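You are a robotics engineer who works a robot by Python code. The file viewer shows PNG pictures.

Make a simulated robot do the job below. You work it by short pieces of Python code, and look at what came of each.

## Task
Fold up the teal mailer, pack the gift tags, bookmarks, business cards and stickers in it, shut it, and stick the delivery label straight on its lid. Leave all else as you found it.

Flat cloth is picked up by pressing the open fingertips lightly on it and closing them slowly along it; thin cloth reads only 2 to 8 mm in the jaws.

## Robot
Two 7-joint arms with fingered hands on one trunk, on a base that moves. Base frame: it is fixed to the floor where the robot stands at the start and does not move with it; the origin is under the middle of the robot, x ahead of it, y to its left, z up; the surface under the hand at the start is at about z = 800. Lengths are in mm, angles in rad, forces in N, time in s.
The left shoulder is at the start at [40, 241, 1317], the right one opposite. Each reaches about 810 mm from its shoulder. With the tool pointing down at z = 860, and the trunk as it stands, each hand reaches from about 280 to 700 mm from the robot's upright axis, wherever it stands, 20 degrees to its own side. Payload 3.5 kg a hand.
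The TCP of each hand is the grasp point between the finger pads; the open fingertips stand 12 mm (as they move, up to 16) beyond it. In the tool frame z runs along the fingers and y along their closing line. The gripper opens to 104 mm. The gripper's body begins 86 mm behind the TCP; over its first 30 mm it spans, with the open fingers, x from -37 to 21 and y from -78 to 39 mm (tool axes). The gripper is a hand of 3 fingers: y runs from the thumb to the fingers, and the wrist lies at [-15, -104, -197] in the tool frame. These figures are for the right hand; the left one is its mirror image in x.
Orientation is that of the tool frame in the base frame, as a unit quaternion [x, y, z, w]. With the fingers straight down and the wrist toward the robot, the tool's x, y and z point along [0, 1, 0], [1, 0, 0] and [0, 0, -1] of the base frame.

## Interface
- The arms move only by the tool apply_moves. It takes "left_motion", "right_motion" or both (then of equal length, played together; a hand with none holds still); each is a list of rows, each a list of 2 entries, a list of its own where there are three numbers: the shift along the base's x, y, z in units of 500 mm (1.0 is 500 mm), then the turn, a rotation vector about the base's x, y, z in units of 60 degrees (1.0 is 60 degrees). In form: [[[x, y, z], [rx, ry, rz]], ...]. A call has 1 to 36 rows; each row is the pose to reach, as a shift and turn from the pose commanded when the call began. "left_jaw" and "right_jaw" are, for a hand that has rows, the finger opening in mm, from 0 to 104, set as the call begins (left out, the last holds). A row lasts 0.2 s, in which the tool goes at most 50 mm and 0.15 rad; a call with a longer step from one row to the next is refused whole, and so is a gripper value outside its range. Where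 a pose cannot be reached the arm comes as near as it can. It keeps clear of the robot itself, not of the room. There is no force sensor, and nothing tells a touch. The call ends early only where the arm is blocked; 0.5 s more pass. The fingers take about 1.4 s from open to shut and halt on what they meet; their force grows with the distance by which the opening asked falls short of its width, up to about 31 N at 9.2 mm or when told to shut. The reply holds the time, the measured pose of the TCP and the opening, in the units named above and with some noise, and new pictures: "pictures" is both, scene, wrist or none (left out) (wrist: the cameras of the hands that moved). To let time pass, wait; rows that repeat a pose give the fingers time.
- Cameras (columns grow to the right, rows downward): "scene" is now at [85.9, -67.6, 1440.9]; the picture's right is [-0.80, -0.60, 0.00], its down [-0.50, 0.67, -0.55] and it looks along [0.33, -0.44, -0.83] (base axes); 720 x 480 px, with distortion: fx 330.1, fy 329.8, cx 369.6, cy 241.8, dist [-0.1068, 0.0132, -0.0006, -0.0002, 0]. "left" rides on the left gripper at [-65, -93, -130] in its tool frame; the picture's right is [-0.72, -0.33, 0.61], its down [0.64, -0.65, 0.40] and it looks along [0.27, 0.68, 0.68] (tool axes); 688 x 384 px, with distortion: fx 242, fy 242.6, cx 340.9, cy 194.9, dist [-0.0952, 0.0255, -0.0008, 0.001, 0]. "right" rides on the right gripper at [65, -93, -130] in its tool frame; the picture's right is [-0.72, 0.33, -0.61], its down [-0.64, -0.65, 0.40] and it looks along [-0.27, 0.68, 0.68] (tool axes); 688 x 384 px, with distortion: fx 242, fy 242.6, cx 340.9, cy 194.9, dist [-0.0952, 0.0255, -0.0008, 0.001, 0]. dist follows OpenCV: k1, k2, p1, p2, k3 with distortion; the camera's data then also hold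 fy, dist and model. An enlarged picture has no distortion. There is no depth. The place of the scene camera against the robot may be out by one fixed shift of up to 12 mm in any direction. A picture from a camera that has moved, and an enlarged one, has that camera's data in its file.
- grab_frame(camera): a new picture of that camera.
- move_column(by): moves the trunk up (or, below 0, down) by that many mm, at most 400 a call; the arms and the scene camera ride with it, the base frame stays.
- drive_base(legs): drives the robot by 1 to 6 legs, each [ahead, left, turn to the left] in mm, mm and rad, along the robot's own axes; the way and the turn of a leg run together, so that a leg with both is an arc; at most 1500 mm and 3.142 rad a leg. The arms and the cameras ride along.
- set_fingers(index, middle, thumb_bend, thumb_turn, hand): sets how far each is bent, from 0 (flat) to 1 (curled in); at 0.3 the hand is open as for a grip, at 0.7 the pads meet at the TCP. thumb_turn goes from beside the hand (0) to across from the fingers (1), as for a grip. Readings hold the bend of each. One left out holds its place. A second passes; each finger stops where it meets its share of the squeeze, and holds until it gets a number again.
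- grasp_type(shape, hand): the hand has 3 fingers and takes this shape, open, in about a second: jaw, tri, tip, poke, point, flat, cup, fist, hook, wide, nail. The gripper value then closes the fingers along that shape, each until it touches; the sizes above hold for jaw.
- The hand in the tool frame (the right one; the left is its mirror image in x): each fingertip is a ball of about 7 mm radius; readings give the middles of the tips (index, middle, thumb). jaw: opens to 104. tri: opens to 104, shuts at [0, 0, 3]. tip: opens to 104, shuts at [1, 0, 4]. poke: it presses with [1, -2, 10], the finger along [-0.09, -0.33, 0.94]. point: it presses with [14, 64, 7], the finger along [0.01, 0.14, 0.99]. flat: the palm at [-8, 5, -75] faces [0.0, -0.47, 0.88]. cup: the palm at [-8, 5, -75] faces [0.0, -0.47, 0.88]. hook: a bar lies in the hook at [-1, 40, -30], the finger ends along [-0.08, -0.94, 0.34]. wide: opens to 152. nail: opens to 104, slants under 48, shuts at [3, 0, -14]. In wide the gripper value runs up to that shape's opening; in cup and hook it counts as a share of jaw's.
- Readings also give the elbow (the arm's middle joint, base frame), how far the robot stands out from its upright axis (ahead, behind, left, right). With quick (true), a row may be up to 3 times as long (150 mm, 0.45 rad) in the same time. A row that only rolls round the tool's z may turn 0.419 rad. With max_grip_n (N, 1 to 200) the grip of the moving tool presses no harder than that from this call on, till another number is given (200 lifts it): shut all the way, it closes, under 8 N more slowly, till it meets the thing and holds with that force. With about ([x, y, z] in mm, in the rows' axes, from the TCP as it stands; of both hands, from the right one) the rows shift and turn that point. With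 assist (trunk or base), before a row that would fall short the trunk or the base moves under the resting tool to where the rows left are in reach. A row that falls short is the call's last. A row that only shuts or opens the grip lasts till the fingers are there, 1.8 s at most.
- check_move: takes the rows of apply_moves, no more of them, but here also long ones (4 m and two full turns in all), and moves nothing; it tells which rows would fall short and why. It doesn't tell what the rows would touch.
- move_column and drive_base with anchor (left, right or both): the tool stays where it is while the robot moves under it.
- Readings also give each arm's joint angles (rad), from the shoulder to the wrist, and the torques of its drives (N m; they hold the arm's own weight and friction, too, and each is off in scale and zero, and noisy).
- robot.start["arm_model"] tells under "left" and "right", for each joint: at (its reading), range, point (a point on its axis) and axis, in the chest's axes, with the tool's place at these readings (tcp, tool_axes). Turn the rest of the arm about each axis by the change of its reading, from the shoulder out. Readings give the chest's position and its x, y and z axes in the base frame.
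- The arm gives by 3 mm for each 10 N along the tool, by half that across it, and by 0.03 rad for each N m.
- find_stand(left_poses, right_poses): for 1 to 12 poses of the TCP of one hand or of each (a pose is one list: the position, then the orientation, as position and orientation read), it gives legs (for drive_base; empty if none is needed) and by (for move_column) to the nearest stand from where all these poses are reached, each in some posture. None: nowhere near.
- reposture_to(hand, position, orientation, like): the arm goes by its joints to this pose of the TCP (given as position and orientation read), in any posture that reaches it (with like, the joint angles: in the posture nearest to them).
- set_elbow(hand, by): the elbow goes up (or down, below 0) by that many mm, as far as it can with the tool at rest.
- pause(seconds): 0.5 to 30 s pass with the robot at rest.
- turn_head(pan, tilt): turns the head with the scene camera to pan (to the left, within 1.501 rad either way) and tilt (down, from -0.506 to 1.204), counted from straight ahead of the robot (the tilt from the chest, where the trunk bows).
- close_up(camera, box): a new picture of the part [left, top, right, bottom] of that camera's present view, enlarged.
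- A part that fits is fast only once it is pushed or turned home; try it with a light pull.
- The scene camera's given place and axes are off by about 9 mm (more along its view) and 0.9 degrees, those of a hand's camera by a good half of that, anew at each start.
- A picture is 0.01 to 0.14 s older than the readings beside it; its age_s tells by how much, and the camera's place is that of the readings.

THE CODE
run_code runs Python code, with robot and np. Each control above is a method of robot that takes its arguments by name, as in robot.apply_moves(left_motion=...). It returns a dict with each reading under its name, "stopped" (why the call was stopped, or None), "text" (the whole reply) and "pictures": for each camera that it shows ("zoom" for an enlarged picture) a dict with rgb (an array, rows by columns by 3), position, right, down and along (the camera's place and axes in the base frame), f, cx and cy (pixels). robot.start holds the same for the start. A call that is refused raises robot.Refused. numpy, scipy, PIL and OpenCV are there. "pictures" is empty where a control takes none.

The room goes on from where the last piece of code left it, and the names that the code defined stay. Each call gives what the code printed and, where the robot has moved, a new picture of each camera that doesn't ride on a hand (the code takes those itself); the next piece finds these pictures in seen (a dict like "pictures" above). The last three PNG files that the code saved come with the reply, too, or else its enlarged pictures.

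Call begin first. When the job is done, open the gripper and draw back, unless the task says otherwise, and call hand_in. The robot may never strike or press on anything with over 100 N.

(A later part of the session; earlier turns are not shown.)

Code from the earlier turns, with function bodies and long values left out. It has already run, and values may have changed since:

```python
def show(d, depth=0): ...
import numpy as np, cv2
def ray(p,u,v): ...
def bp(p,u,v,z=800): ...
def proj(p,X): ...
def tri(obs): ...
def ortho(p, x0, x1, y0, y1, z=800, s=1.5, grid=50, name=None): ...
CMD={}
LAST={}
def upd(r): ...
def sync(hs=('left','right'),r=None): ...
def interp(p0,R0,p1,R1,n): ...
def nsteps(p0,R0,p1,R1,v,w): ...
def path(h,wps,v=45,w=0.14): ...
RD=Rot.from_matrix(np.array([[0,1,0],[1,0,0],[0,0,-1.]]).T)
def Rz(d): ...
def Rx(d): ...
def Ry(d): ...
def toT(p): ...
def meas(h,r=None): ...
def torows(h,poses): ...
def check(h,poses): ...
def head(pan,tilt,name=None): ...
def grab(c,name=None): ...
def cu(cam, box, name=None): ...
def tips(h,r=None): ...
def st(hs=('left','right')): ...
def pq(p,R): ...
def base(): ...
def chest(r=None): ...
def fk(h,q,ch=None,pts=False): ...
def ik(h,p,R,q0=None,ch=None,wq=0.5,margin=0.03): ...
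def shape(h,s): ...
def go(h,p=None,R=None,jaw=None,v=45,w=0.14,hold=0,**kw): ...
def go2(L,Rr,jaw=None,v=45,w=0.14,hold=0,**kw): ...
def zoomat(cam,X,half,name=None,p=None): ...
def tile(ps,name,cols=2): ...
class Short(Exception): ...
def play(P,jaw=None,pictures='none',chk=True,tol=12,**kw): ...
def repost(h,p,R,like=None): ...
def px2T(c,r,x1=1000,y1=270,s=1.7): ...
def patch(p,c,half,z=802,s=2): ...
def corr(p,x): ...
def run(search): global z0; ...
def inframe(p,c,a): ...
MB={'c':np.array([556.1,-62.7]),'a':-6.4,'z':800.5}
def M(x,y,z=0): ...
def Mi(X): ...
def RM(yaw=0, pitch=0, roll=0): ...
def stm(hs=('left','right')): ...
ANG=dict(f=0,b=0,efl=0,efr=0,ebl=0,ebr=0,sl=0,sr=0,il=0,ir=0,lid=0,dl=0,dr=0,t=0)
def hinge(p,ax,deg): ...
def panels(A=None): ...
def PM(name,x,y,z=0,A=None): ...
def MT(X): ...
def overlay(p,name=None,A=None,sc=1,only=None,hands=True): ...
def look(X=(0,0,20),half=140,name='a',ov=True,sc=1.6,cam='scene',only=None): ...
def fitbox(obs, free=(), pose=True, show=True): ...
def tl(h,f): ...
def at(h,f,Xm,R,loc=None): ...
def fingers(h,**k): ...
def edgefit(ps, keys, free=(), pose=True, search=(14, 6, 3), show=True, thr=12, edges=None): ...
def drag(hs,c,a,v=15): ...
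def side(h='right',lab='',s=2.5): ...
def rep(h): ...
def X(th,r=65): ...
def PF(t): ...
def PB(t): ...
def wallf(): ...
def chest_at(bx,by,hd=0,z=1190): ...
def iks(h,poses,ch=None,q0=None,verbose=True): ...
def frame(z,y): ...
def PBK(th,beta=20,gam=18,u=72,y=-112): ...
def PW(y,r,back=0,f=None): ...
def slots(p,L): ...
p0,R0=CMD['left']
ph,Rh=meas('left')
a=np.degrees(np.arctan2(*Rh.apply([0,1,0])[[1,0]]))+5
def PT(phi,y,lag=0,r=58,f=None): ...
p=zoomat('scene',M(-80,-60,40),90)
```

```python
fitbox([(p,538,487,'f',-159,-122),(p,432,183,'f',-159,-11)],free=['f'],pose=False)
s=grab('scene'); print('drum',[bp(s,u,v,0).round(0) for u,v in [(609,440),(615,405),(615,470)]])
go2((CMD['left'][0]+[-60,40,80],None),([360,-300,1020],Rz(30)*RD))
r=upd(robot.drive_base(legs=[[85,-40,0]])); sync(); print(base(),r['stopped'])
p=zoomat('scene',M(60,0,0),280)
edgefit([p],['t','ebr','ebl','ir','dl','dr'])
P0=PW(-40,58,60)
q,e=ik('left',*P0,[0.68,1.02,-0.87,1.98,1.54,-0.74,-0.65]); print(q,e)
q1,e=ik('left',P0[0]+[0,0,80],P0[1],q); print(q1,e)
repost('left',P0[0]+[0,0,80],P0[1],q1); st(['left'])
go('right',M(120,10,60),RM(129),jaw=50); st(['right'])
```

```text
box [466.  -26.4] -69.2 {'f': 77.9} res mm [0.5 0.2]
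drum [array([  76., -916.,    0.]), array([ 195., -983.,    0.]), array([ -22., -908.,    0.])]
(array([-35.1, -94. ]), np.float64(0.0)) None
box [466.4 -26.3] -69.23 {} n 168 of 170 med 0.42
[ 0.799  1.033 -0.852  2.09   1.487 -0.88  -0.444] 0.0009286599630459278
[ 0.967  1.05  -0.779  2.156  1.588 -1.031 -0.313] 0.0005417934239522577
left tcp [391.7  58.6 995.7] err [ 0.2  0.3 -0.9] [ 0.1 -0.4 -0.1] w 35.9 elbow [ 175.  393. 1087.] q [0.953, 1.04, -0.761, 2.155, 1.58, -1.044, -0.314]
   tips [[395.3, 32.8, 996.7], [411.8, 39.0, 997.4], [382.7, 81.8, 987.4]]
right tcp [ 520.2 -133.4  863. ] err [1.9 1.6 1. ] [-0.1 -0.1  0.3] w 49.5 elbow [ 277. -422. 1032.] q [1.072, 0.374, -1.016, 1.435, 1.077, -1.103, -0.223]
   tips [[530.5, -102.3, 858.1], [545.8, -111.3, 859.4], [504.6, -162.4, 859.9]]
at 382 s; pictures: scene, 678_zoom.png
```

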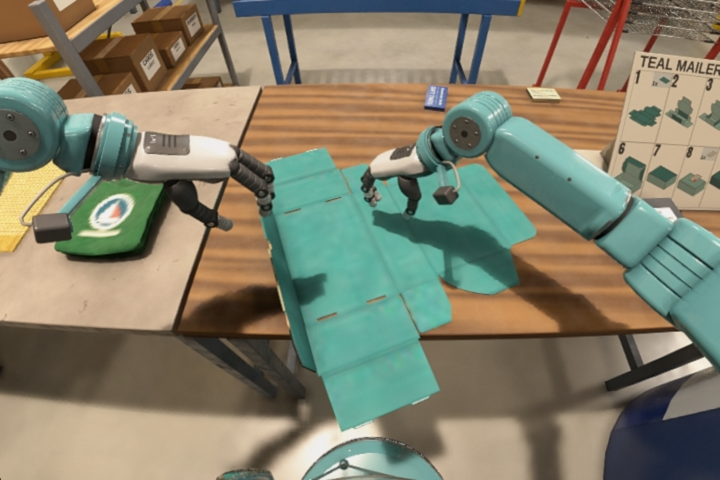

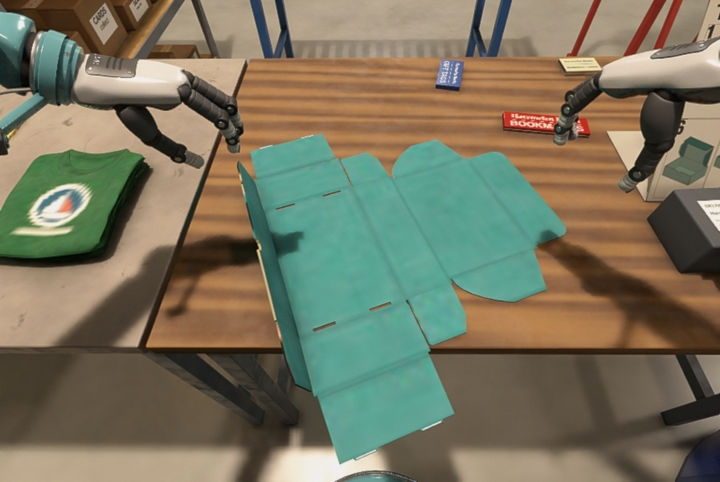

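```python
go('right',M(122,-50,60),RM(129)); go('right',M(122,-50,16),v=22); go('right',M(122,-50,7),v=3); rep('right')
go('left',*PW(-40,58,50),jaw=36); go('left',*PW(-40,58),v=15)
go('left',jaw=0,hold=5); rep('left')
play({'left':[PT(t,-40) for t in np.arange(3,30.1,3)]}); rep('left'); rep('right')
p=zoomat('scene',M(60,0,50),230); overlay(p,'a',sc=1.5,only=['b','lid','t'])
```

```text
r [[95.5, -28.5, 9.0], [109.4, -17.4, 10.3], [142.3, -75.5, 10.7]] err [-1.2  0.7  6.9] [6.3, 0.87, 2.4, 2.01, -0.13, 0.06, -0.01] [0.51, 0.51, 0.51, 1.0]
l [[-87.9, -46.0, 55.8], [-86.8, -29.0, 54.3], [-100.6, -39.7, 53.5]] err [ 0.8 -0.   1.3] [9.27, 5.3, 4.57, 2.19, -0.01, 0.55, 0.31] [0.71, 0.71, 0.69, 1.0]
l [[-38.2, -46.1, 131.4], [-38.3, -29.9, 130.2], [-50.7, -40.5, 136.5]] err [-0.3 -0.8  0.2] [13.96, 1.23, 5.81, 1.55, -0.2, 0.44, 0.24] [0.71, 0.71, 0.69, 1.0]
r [[95.2, -26.9, 10.1], [108.4, -16.2, 10.5], [142.0, -74.2, 10.6]] err [-2.2  1.9  6.6] [5.74, 1.37, 2.17, 1.86, -0.1, -0.41, -0.05] [0.51, 0.51, 0.5, 1.0]
at 392 s; pictures: scene, a.png
```

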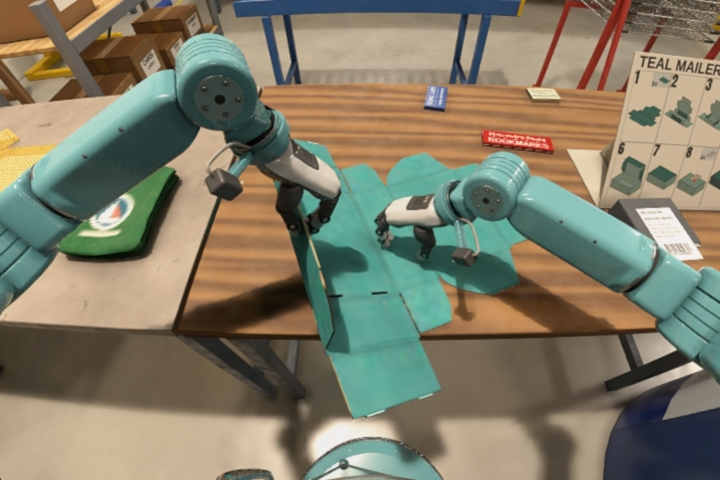

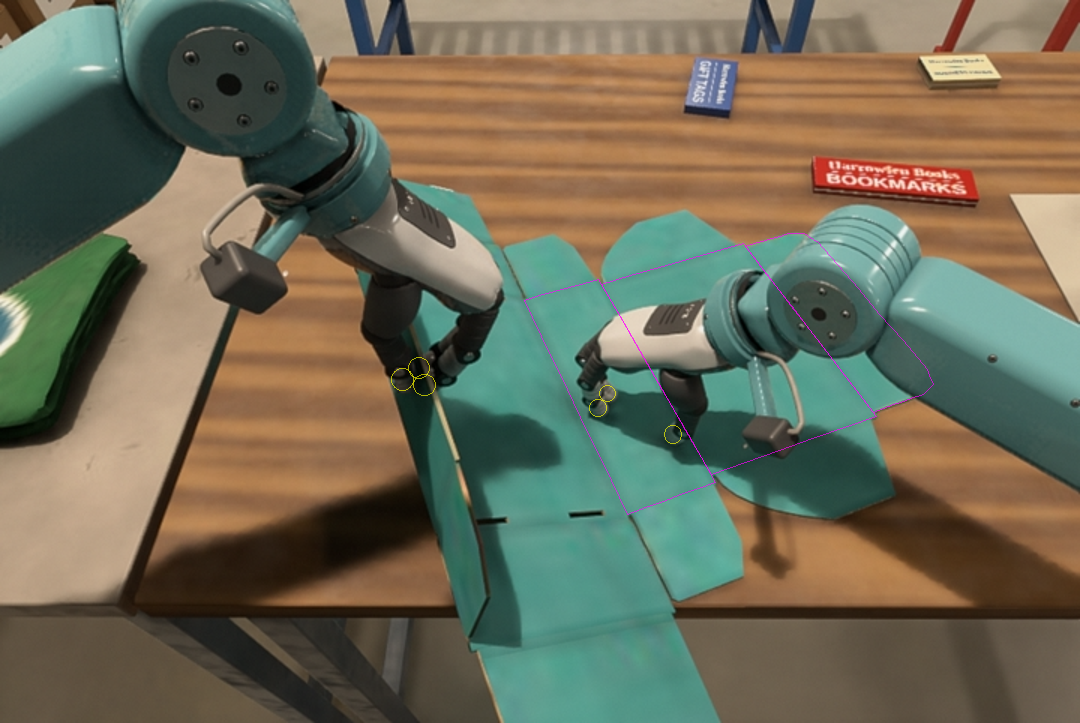

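```python
lag=lambda t: max(0,(t-45)*0.5)
play({'left':[PT(t,-40,lag(t)) for t in np.arange(34,62.1,4)]}); rep('left'); rep('right')
try:
    play({'left':[PT(t,-40,lag(t)) for t in (65,68,71)]}); tm=71
except Short as e: print(e); tm=62
st(['left'])
grab('scene','a')
play({'left':[PT(t,-40,lag(t)) for t in np.linspace(tm-4,35,8)]})
go('right',CMD['right'][0]+[0,0,12],v=4)
go('right',CMD['right'][0]+[-40,-60,120]); go('right',[330,-400,1080],Rz(40)*RD); st(['right'])
```

```text
l [[51.2, -44.4, 176.1], [50.3, -27.3, 176.3], [41.8, -38.9, 185.8]] err [0.3 0.8 1.8] [15.82, 0.63, 5.2, 0.46, -0.47, 0.33, 0.29] [0.71, 0.71, 0.69, 1.0]
r [[94.0, -27.1, 9.2], [108.5, -16.4, 10.0], [140.7, -74.0, 10.1]] err [-2.1  1.7  6.2] [6.08, 1.07, 2.39, 2.0, -0.03, -0.15, -0.03] [0.5, 0.51, 0.51, 1.0]
left tcp [ 456.5 -113.1  984.4] err [-0.1  0.2  0.1] [ 0.2  0.1 -0.2] w 0.0 elbow [ 321.   46. 1187.] q [1.677, -0.243, -1.487, 0.756, 1.452, -1.766, -0.222]
   tips [[450.9, -115.9, 980.3], [467.8, -108.6, 979.5], [453.6, -107.2, 987.8]]
right tcp [ 329.7 -400.1 1081.2] err [-0.3 -0.1  1.2] [ 0.  -0.4 -0.1] w 50.5 elbow [  32. -641. 1228.] q [1.021, 1.705, -0.592, 2.354, 1.827, -1.07, 0.024]
   tips [[350.4, -375.3, 1077.5], [361.1, -386.9, 1077.5], [304.4, -421.1, 1078.4]]
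at 401 s; pictures: scene, a.png
```

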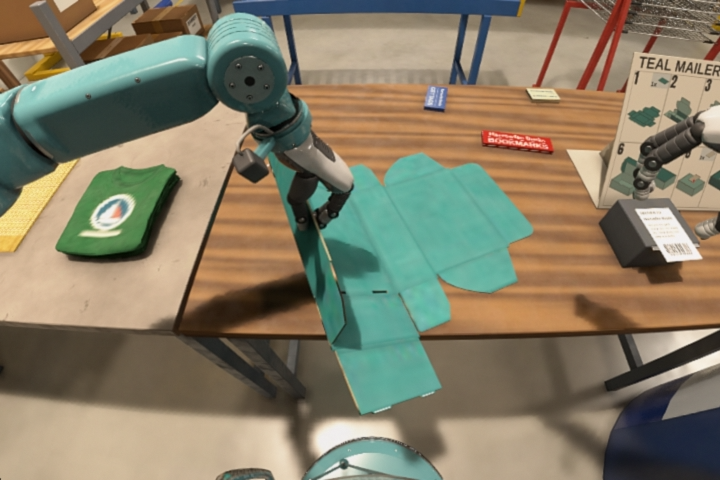

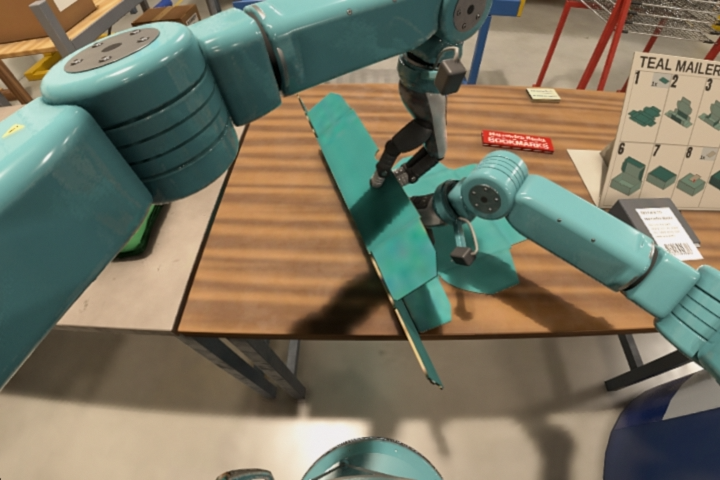

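```python
play({'left':[PT(t,-40) for t in np.linspace(31,0,9)]}); rep('left')
ANG['b']=30
p=zoomat('scene',M(80,0,50),250); overlay(p,'a',sc=1.5); p['sc']=1.5
```

```text
l [[-88.4, -47.9, 54.6], [-89.0, -30.6, 53.9], [-101.0, -42.0, 52.0]] err [-0.1 -1.4  0.4] [9.46, 4.77, 4.38, 1.48, -0.04, 0.58, 0.38] [0.71, 0.71, 0.69, 1.0]
at 404 s; pictures: scene, a.png
```

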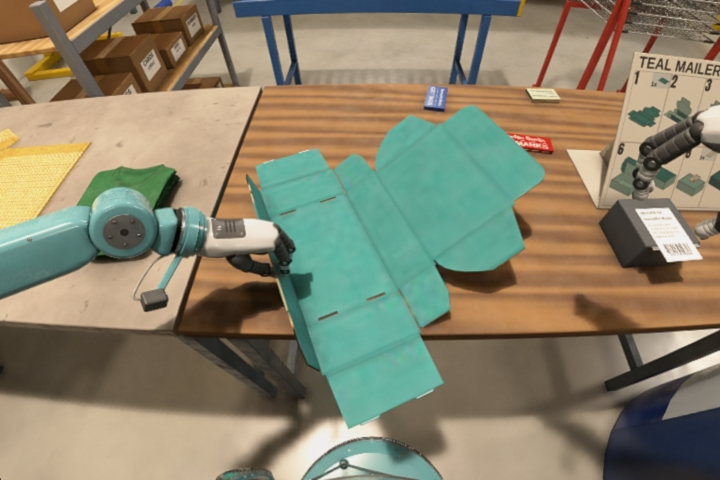

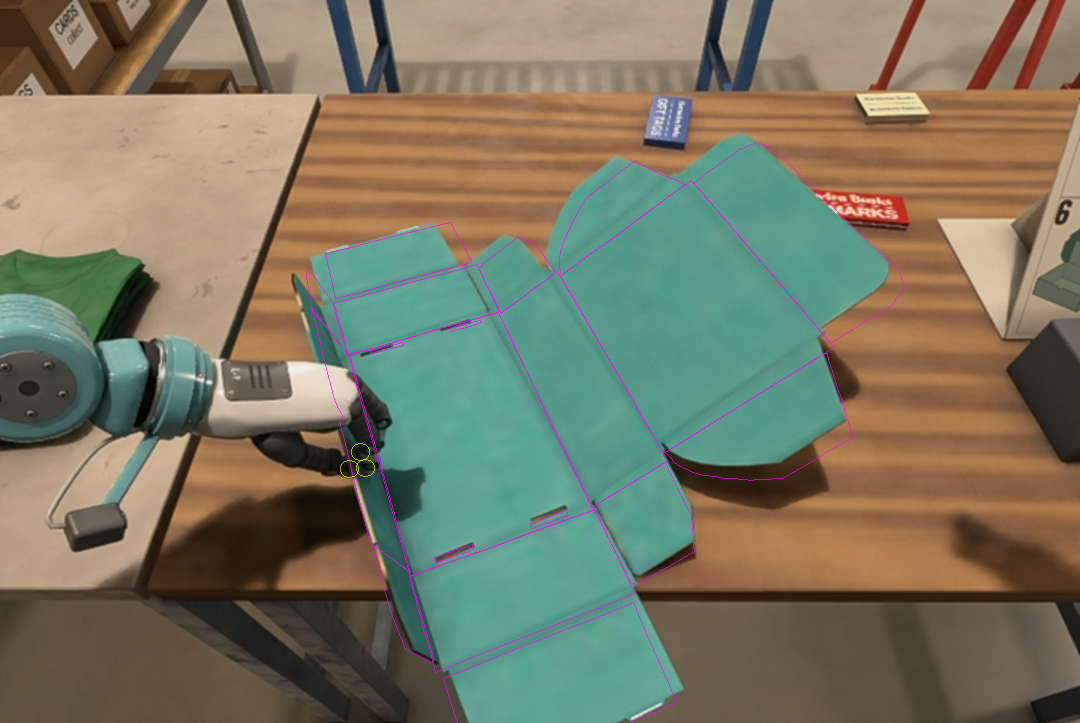

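```python
go('left',jaw=60,hold=6)
p=zoomat('scene',M(80,0,50),250)
edgefit([p],['il','ir'],search=(12,6,3)); edgefit([p],['ebl','ebr','t','dl','dr'],free=['b','lid'],pose=False,search=(20,10,5,3))
go('left',M(-80,-40,50),RM(0,0),v=10); go('left',M(-78,-40,16),v=12); rep('left')
go('left',M(-78,-40,7),v=3); rep('left')
head(-0.6,0.9); s=grab('scene'); z=zoomat('scene',[430,-620,850],110,'b',p=s); head(0,0.95)
tile([overlay(p),overlay(grab('left'))],'a')
ortho(z,250,700,-800,-450,z=800,s=2,name='c')
```

```text
box [468.7 -19.8] -66.31 {} n 61 of 82 med 0.41
box [468.7 -19.8] -66.31 {'b': 29.8, 'lid': 1.4} n 128 of 129 med 0.85
l [[-41.4, -46.7, 11.7], [-42.1, -30.2, 12.9], [-116.6, -41.0, 13.1]] err [-0.9 -1.1  0.1] [10.31, 2.86, 4.81, 2.86, -0.08, 0.58, 0.3] [0.47, 0.47, 0.48, 1.0]
l [[-41.2, -47.8, 9.2], [-41.7, -30.1, 10.3], [-115.0, -41.2, 8.8]] err [ 0.6 -1.3  5.4] [6.87, 4.14, 1.94, 0.39, -0.35, -0.36, 0.22] [0.48, 0.48, 0.48, 1.0]
at 413 s; pictures: scene, b.png, a.png, c.png
```

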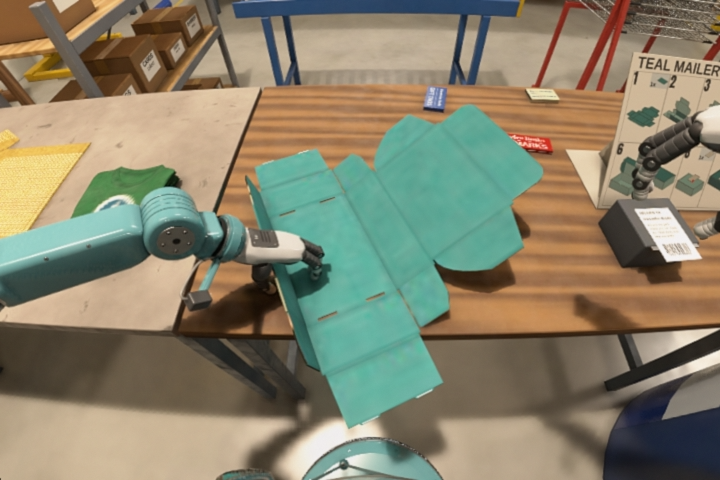

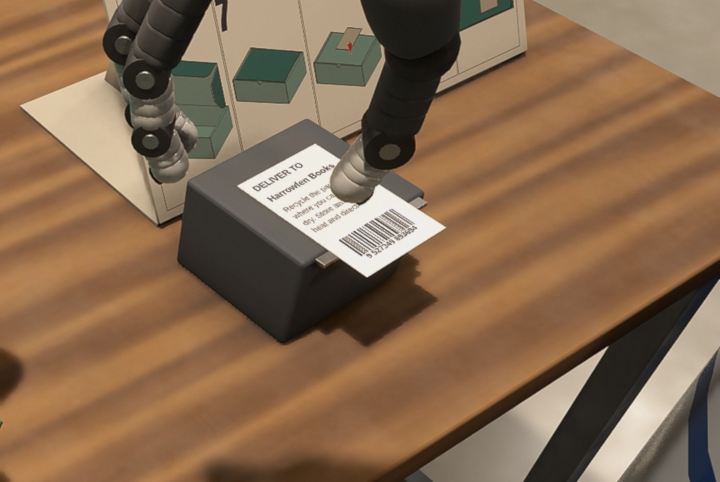

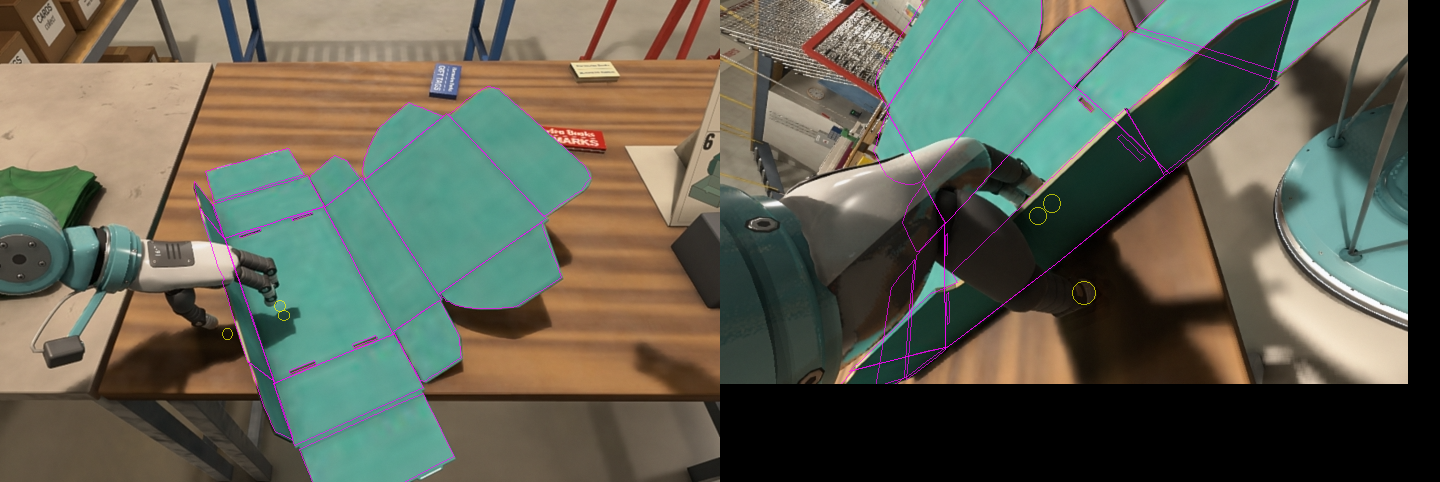

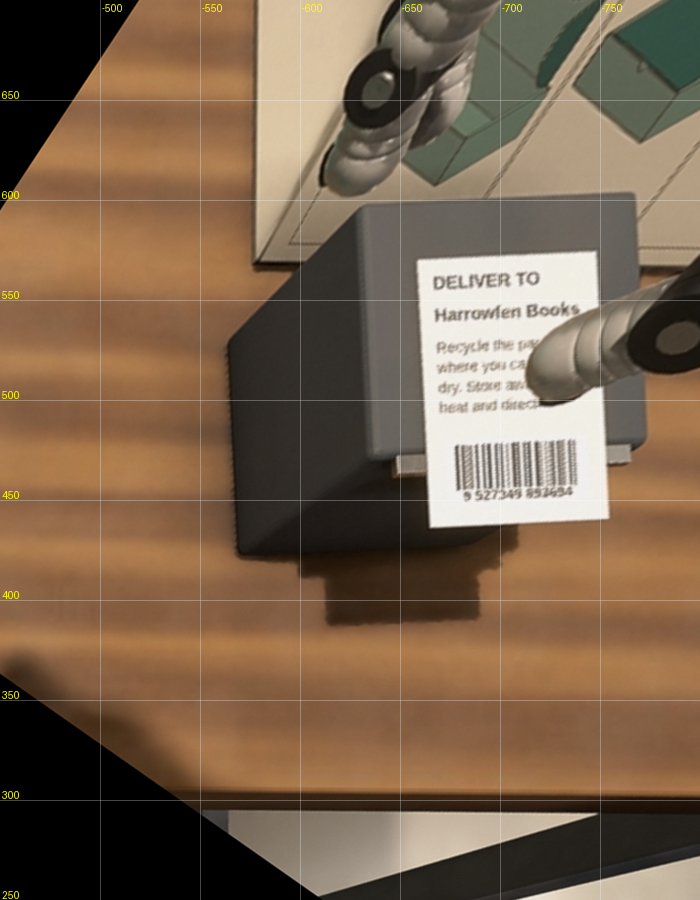

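```python
shape('right','flat'); upd(robot.pause(seconds=1)); lm=tl('right','m'); print(LAST['right_fingertips'])
Rb=RM(142,20)
wps=[at('right','m',(170,-250,110),RM(125,10),lm),at('right','m',(170,-235,26),RM(130,20),lm),at('right','m',(168,-140,26),Rb,lm),at('right','m',(165,-40,26),Rb,lm),at('right','m',(147,-40,26),Rb,lm)]
iks('right',wps)
print(check('right',wps))
```

```text
[[13.3, 96.6, -24.2], [-10.8, 106.2, -19.2], [40.5, 56.4, -47.0]]
r e 0.0 margin 0.08 j4 [ 0.6   1.75 -1.25  2.43  1.59 -0.17 -0.64] elb [  32. -639. 1222.] wr [ 188. -482. 1051.]
r e 0.1 margin 0.48 j3 [ 1.17  1.4  -2.08  1.99  0.38  0.3   0.37] elb [  94. -630. 1144.] wr [ 211. -504.  923.]
r e 0.0 margin 0.25 j3 [ 1.52  1.01 -2.31  1.63  0.21  0.51  0.75] elb [ 206. -581. 1143.] wr [ 348. -482.  923.]
r e 0.0 margin 0.29 j3 [ 1.51  0.73 -2.27  1.3   0.27  0.6   0.9 ] elb [ 267. -520. 1129.] wr [ 439. -439.  923.]
r e 0.0 margin 0.31 j3 [ 1.5   0.72 -2.26  1.35  0.27  0.54  0.89] elb [ 268. -519. 1129.] wr [ 431. -422.  923.]
every row is in reach
right fingertips at the last pose, as now bent (base frame): [[364.0, -340.0, 830.0], [389.0, -345.0, 829.0], [314.0, -359.0, 838.0]]
at 415 s; pictures: scene
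```

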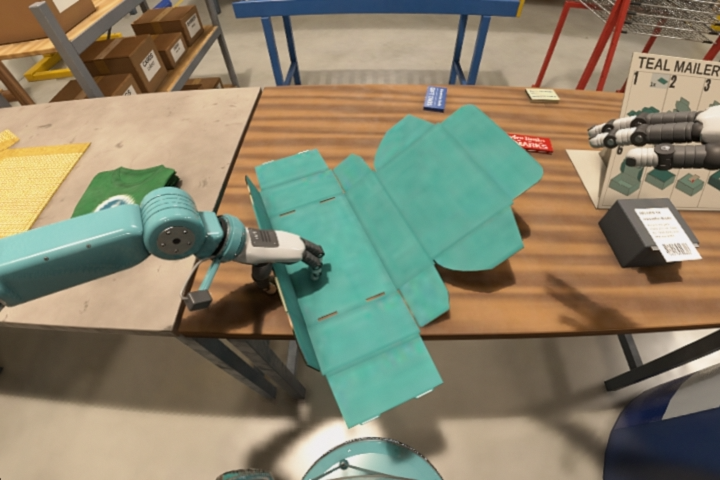

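```python
play({'right':path('right',wps[:2],v=35)}); rep('right')
a=grab('scene')
play({'right':path('right',wps[2:4],v=20)}); rep('right'); st(['right'])
p=zoomat('scene',M(120,-50,50),230); tile([a,overlay(p),overlay(grab('right'))],'a')
```

```text
r [[156.0, -260.4, 29.0], [167.6, -236.7, 27.6], [164.5, -313.4, 36.1]] err [-2.5 -1.7  1.5] [2.62, 6.74, 2.87, 3.14, 0.31, -0.29, 0.03] [0.0, 0.0, 0.7, 0.0]
r [[156.0, -66.1, 29.4], [162.4, -40.5, 28.0], [175.3, -116.1, 36.7]] err [-2.5 -0.5  2.2] [7.52, 3.59, 4.85, 2.93, 0.71, 0.13, 0.02] [0.0, 0.0, 0.7, 0.0]
right tcp [ 463.4 -272.5  775.8] err [-1.5  2.1  2.2] [-0.1 -0.  -0. ] w 0.0 elbow [ 194. -535. 1027.] q [0.85, 0.799, -1.115, 1.321, 2.142, -0.792, -1.473]
   tips [[470.9, -189.2, 831.4], [496.9, -184.8, 830.0], [432.9, -226.9, 838.7]]
at 421 s; pictures: scene, a.png
```

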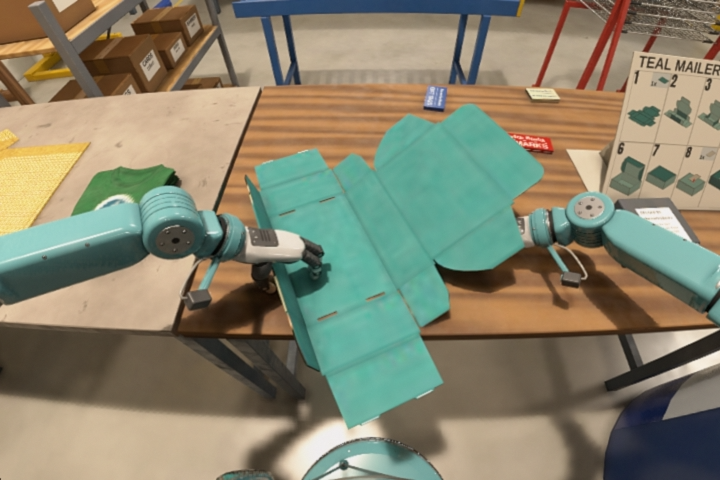

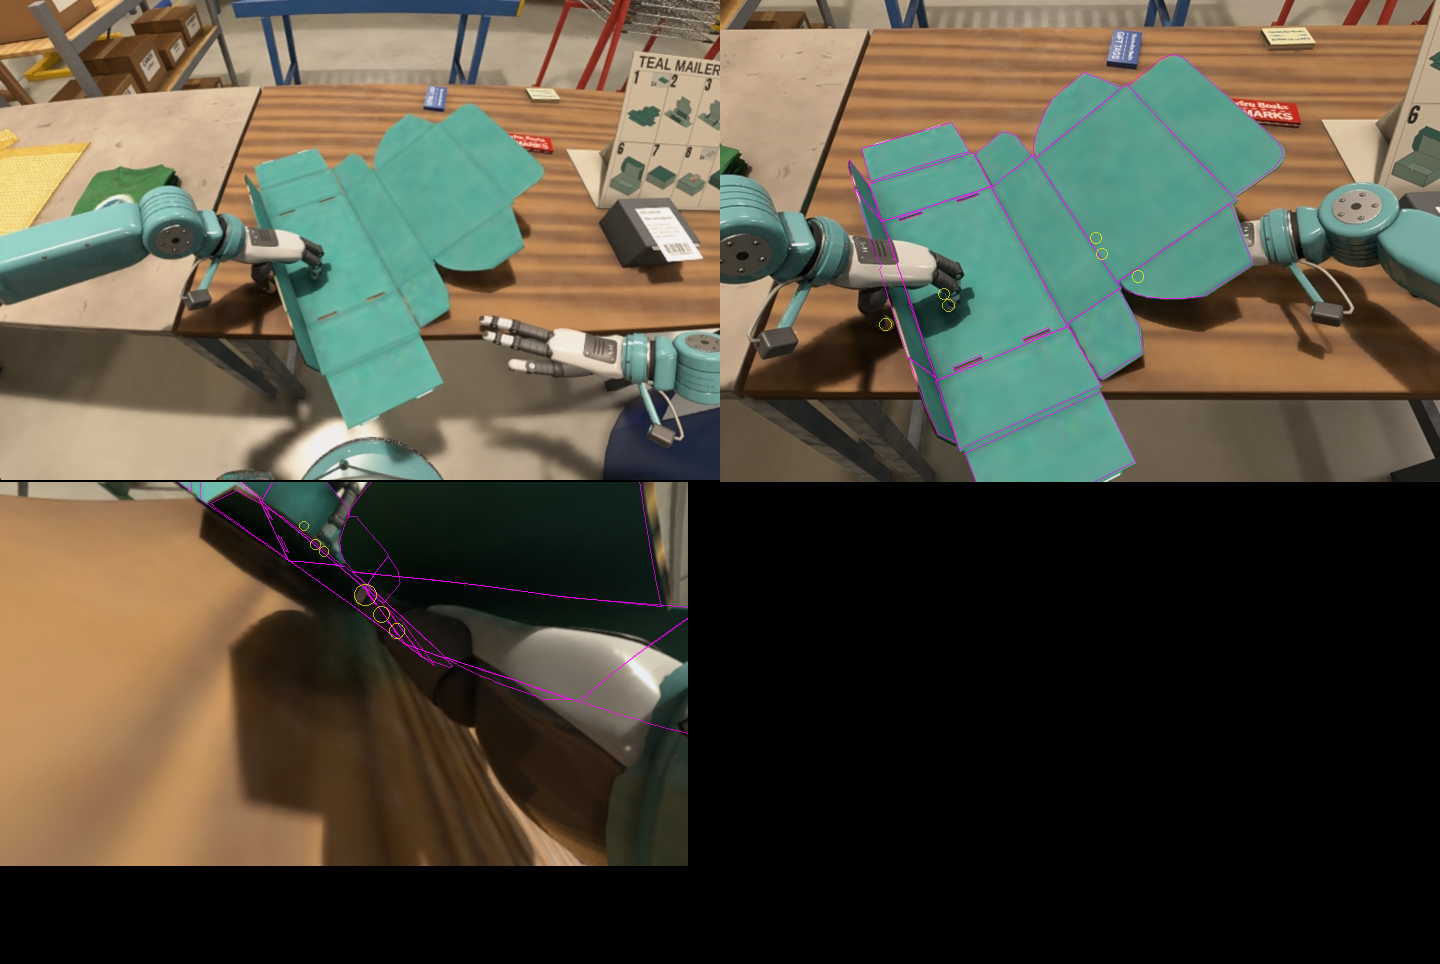

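```python
def PBW(t,r=64):
    return at('right','m',Ry(-t).apply([r,0,-8.5])+[81,-35,-0.8],RM(142,np.interp(t,[55,125],[20,0])),lm)
go('right',*PBW(30),v=10)
play({'right':[PBW(t) for t in np.arange(34,70.1,4)]}); rep('right'); rep('left')
play({'right':[PBW(t) for t in np.arange(75,100.1,5)]}); rep('right'); rep('left')
ANG['b']=98
p=zoomat('scene',M(60,0,120),250); overlay(p,'a',sc=1.5)
```

```text
r [[108.9, -60.2, 58.6], [113.7, -35.6, 58.2], [125.4, -110.8, 70.9]] err [ 2.2 -1.1  1.6] [8.5, 0.25, 5.72, 4.96, 1.14, 0.36, 0.07] [0.0, 0.0, 0.7, 0.0]
l [[-37.0, -45.4, 9.7], [-38.9, -28.2, 10.0], [-112.5, -39.0, 9.6]] err [3.1 0.8 6.4] [6.53, 3.62, 0.05, -0.44, -0.24, -0.81, 0.21] [0.47, 0.48, 0.47, 1.0]
r [[74.3, -57.9, 72.2], [81.4, -34.6, 66.0], [91.1, -108.3, 86.9]] err [ 2.3 -0.4  2. ] [8.04, 0.11, 5.47, 3.75, 0.68, 0.75, 0.01] [0.0, 0.0, 0.7, 0.0]
l [[-40.1, -43.9, 9.3], [-40.2, -25.3, 8.5], [-114.6, -37.5, 8.4]] err [1.  2.4 5. ] [7.61, 2.23, 1.68, 0.73, -0.1, -0.34, 0.24] [0.47, 0.47, 0.47, 1.0]
at 427 s; pictures: scene, a.png
```

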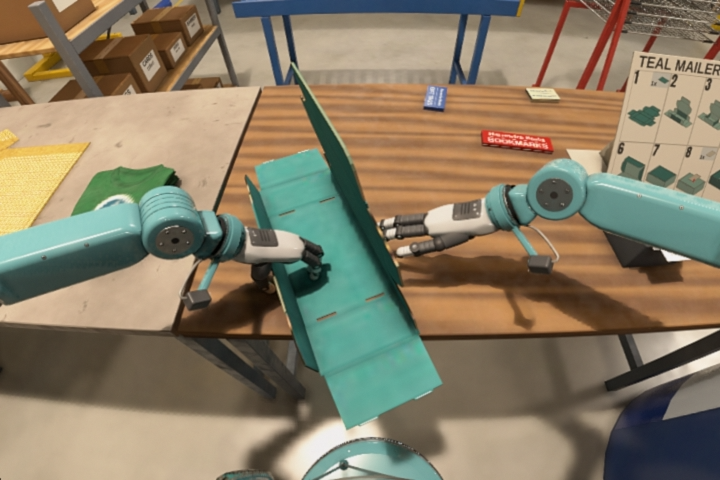

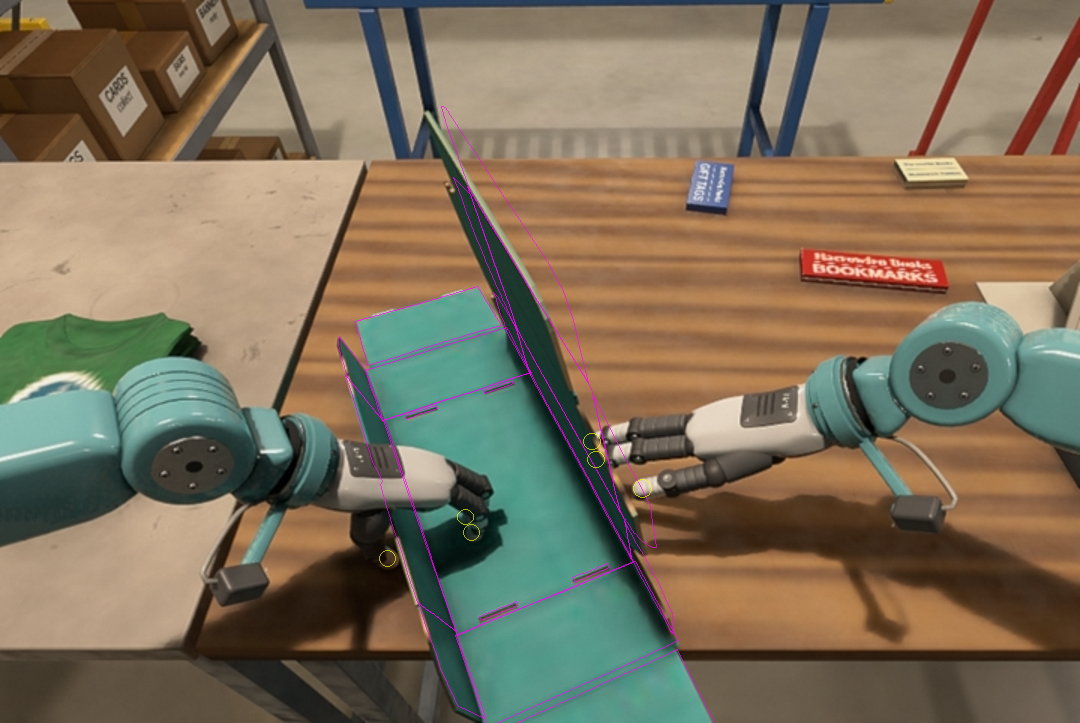

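```python
play({'right':[PBW(t,r) for t,r in zip(np.arange(104,128.1,4),np.linspace(63,59,7))]}); rep('right'); rep('left')
p1=zoomat('scene',M(60,0,120),250); I1=overlay(p1,A={'b':130})
play({'right':[PBW(t,60) for t in np.arange(122,67,-6)]}); rep('right')
upd(robot.pause(seconds=1))
p=zoomat('scene',M(60,0,120),250); ANG['b']=85; ANG['lid']=0
edgefit([p],['il','ir'],search=(8,4,3))
overlay(p,'a',sc=1.5); p['sc']=1.5; I1.save('b.png')
```

```text
r [[45.6, -58.1, 61.8], [52.2, -34.2, 55.5], [59.9, -106.1, 82.4]] err [0.  0.3 3.3] [7.25, -0.17, 4.58, 2.99, 0.28, 0.52, 0.02] [0.0, 0.0, 0.7, 0.0]
l [[-40.2, -44.2, 9.6], [-40.2, -25.7, 8.8], [-114.6, -37.8, 8.7]] err [1.  2.1 5.3] [7.53, 2.68, 1.51, 0.78, -0.2, -0.27, 0.23] [0.47, 0.47, 0.47, 1.0]
r [[106.6, -60.8, 55.6], [112.2, -35.5, 52.8], [124.3, -110.8, 64.7]] err [ 0.6 -0.5  0.9] [7.67, 2.33, 5.28, 2.77, 0.5, 0.36, 0.05] [0.0, 0.0, 0.7, 0.0]
box [469.9 -18.6] -66.53 {} n 48 of 82 med 0.3
at 432 s; pictures: scene, a.png, b.png
```

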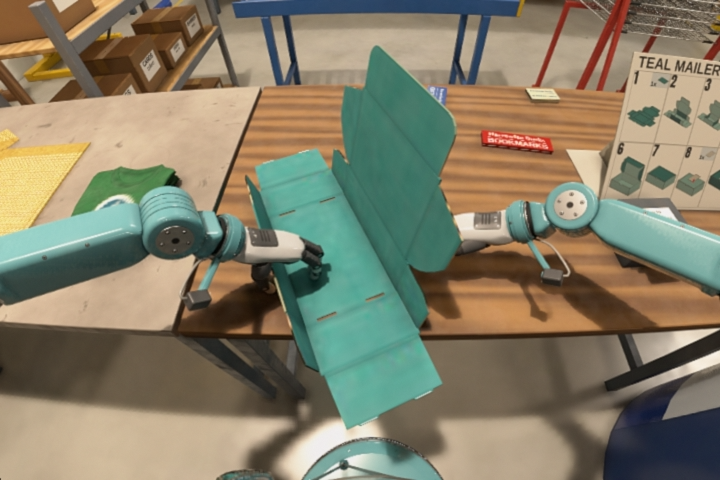

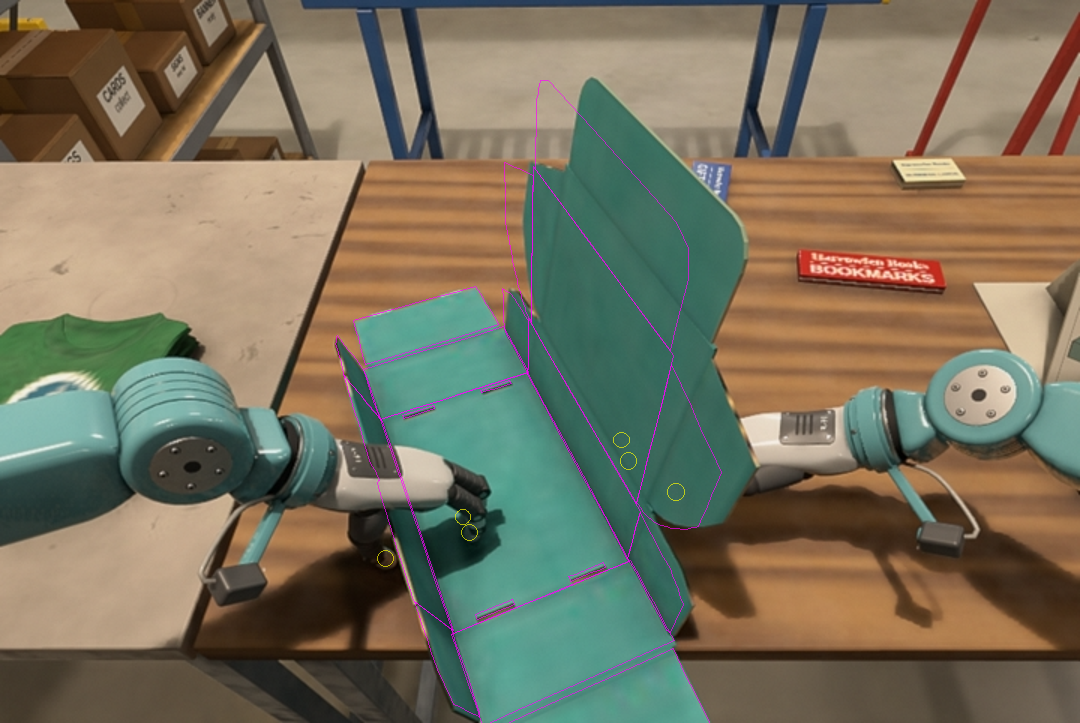

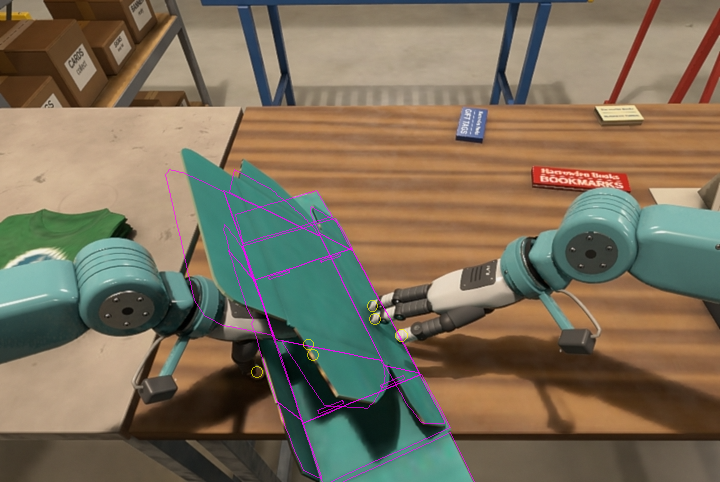

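```python
fitbox([(p,531,163,'dl',284.5,183),(p,759,467,'dr',284.5,-183),(p,692,606,'ebr',140,-198),(p,511,290,'ebl',140,198),(p,716,346,'lid',315,-114.5)],free=['b','lid'],pose=False)
play({'right':[PBW(t,59) for t in list(np.arange(80,130.1,5))+[133,136,138]]}); rep('right'); rep('left')
p1=zoomat('scene',M(60,0,120),250); I1=overlay(p1,A={'b':134})
play({'right':[PBW(t,60) for t in np.arange(132,71,-6)]}); rep('right')
upd(robot.pause(seconds=1))
p=zoomat('scene',M(60,0,120),250); ANG['b']=88
edgefit([p],['il','ir'],search=(8,4,3))
overlay(p,'a',sc=1.5); p['sc']=1.5; I1.save('b.png')
```

```text
box [469.9 -18.6] -66.53 {'b': 77.7, 'lid': 0.2} res mm [2.6 3.1 3.8 3.4 0.7]
r [[35.9, -57.4, 55.3], [43.8, -34.7, 48.9], [51.7, -106.7, 75.7]] err [0.7 0.4 2.8] [7.38, -0.4, 4.77, 2.55, 0.46, 0.56, -0.08] [0.0, 0.0, 0.7, 0.0]
l [[-39.4, -45.6, 9.5], [-39.6, -27.1, 8.7], [-113.9, -39.6, 8.6]] err [0.9 2.3 5.2] [7.35, 2.66, 1.46, 0.71, -0.13, -0.34, 0.24] [0.47, 0.47, 0.47, 1.0]
r [[104.5, -59.9, 58.3], [110.0, -35.1, 55.8], [122.0, -110.3, 68.9]] err [ 2.1 -0.2  1.8] [8.06, 1.72, 4.93, 2.9, 0.38, 0.39, 0.09] [0.01, 0.0, 0.7, 0.0]
box [468.8 -19. ] -66.6 {} n 46 of 82 med 0.4
at 439 s; pictures: scene, a.png, b.png
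```

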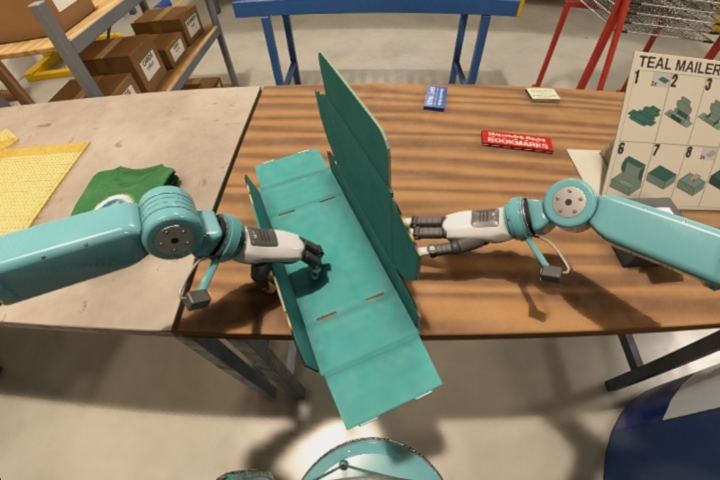

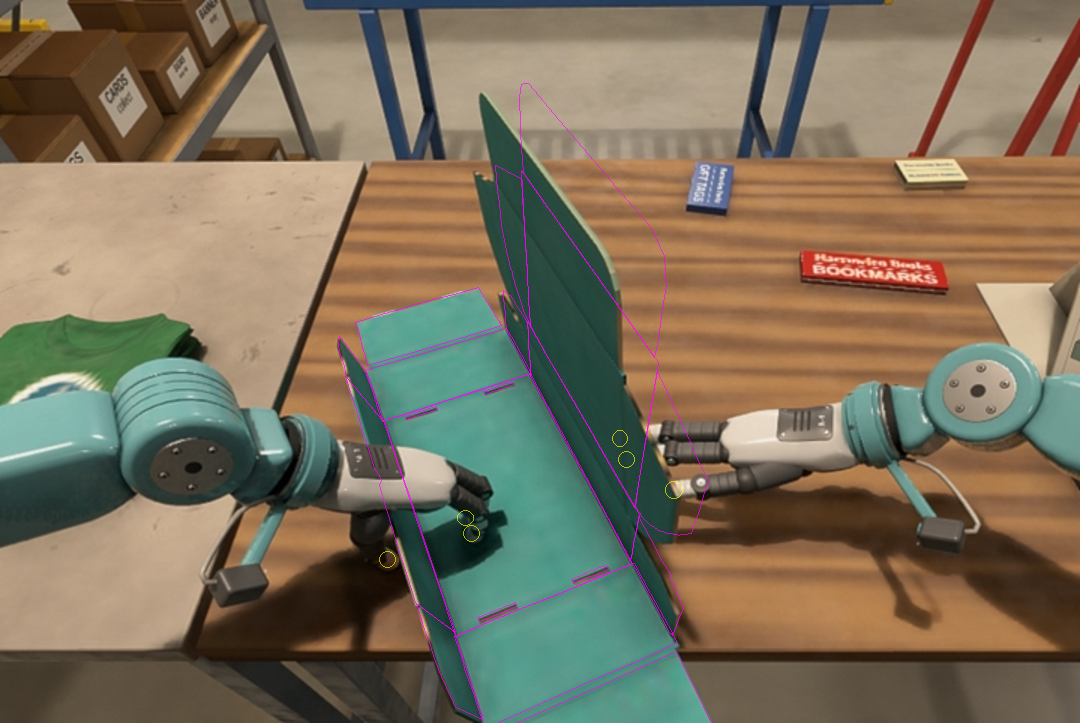

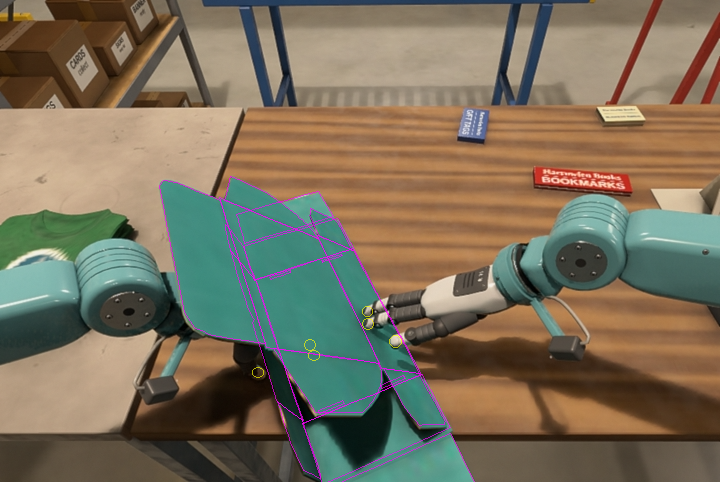

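```python
ANG['b']=93.5
go('right',*at('right','m',(170,-90,110),RM(135,5),lm),v=30)
go('left',CMD['left'][0]+[0,0,10],v=4); go('left',M(-90,-40,130),v=25)
r=upd(robot.drive_base(legs=[[-100,0,0]])); sync(); print(base())
shape('right','jaw'); go('right',[300,-330,1000],Rz(25)*RD,jaw=50)
go('left',[400,200,1000],Rz(-55)*RD)
p=zoomat('scene',M(20,0,80),200)
edgefit([p],['il','ir'],search=(8,4,3))
pa=zoomat('scene',M(0,-150,40),80); pa['sc']=1.5; overlay(pa,'a',sc=1.5)
pb=zoomat('scene',M(0,150,40),80); pb['sc']=1.5; overlay(pb,'b',sc=1.5)
pc=zoomat('left',M(0,-60,60),200); pc['sc']=1.5; overlay(pc,'c',sc=1.5)
```

```text
(array([-133.7,  -98.7]), np.float64(0.2))
box [468.7 -19.1] -66.6 {} n 48 of 82 med 0.38
at 449 s; pictures: scene, a.png, b.png, c.png
```

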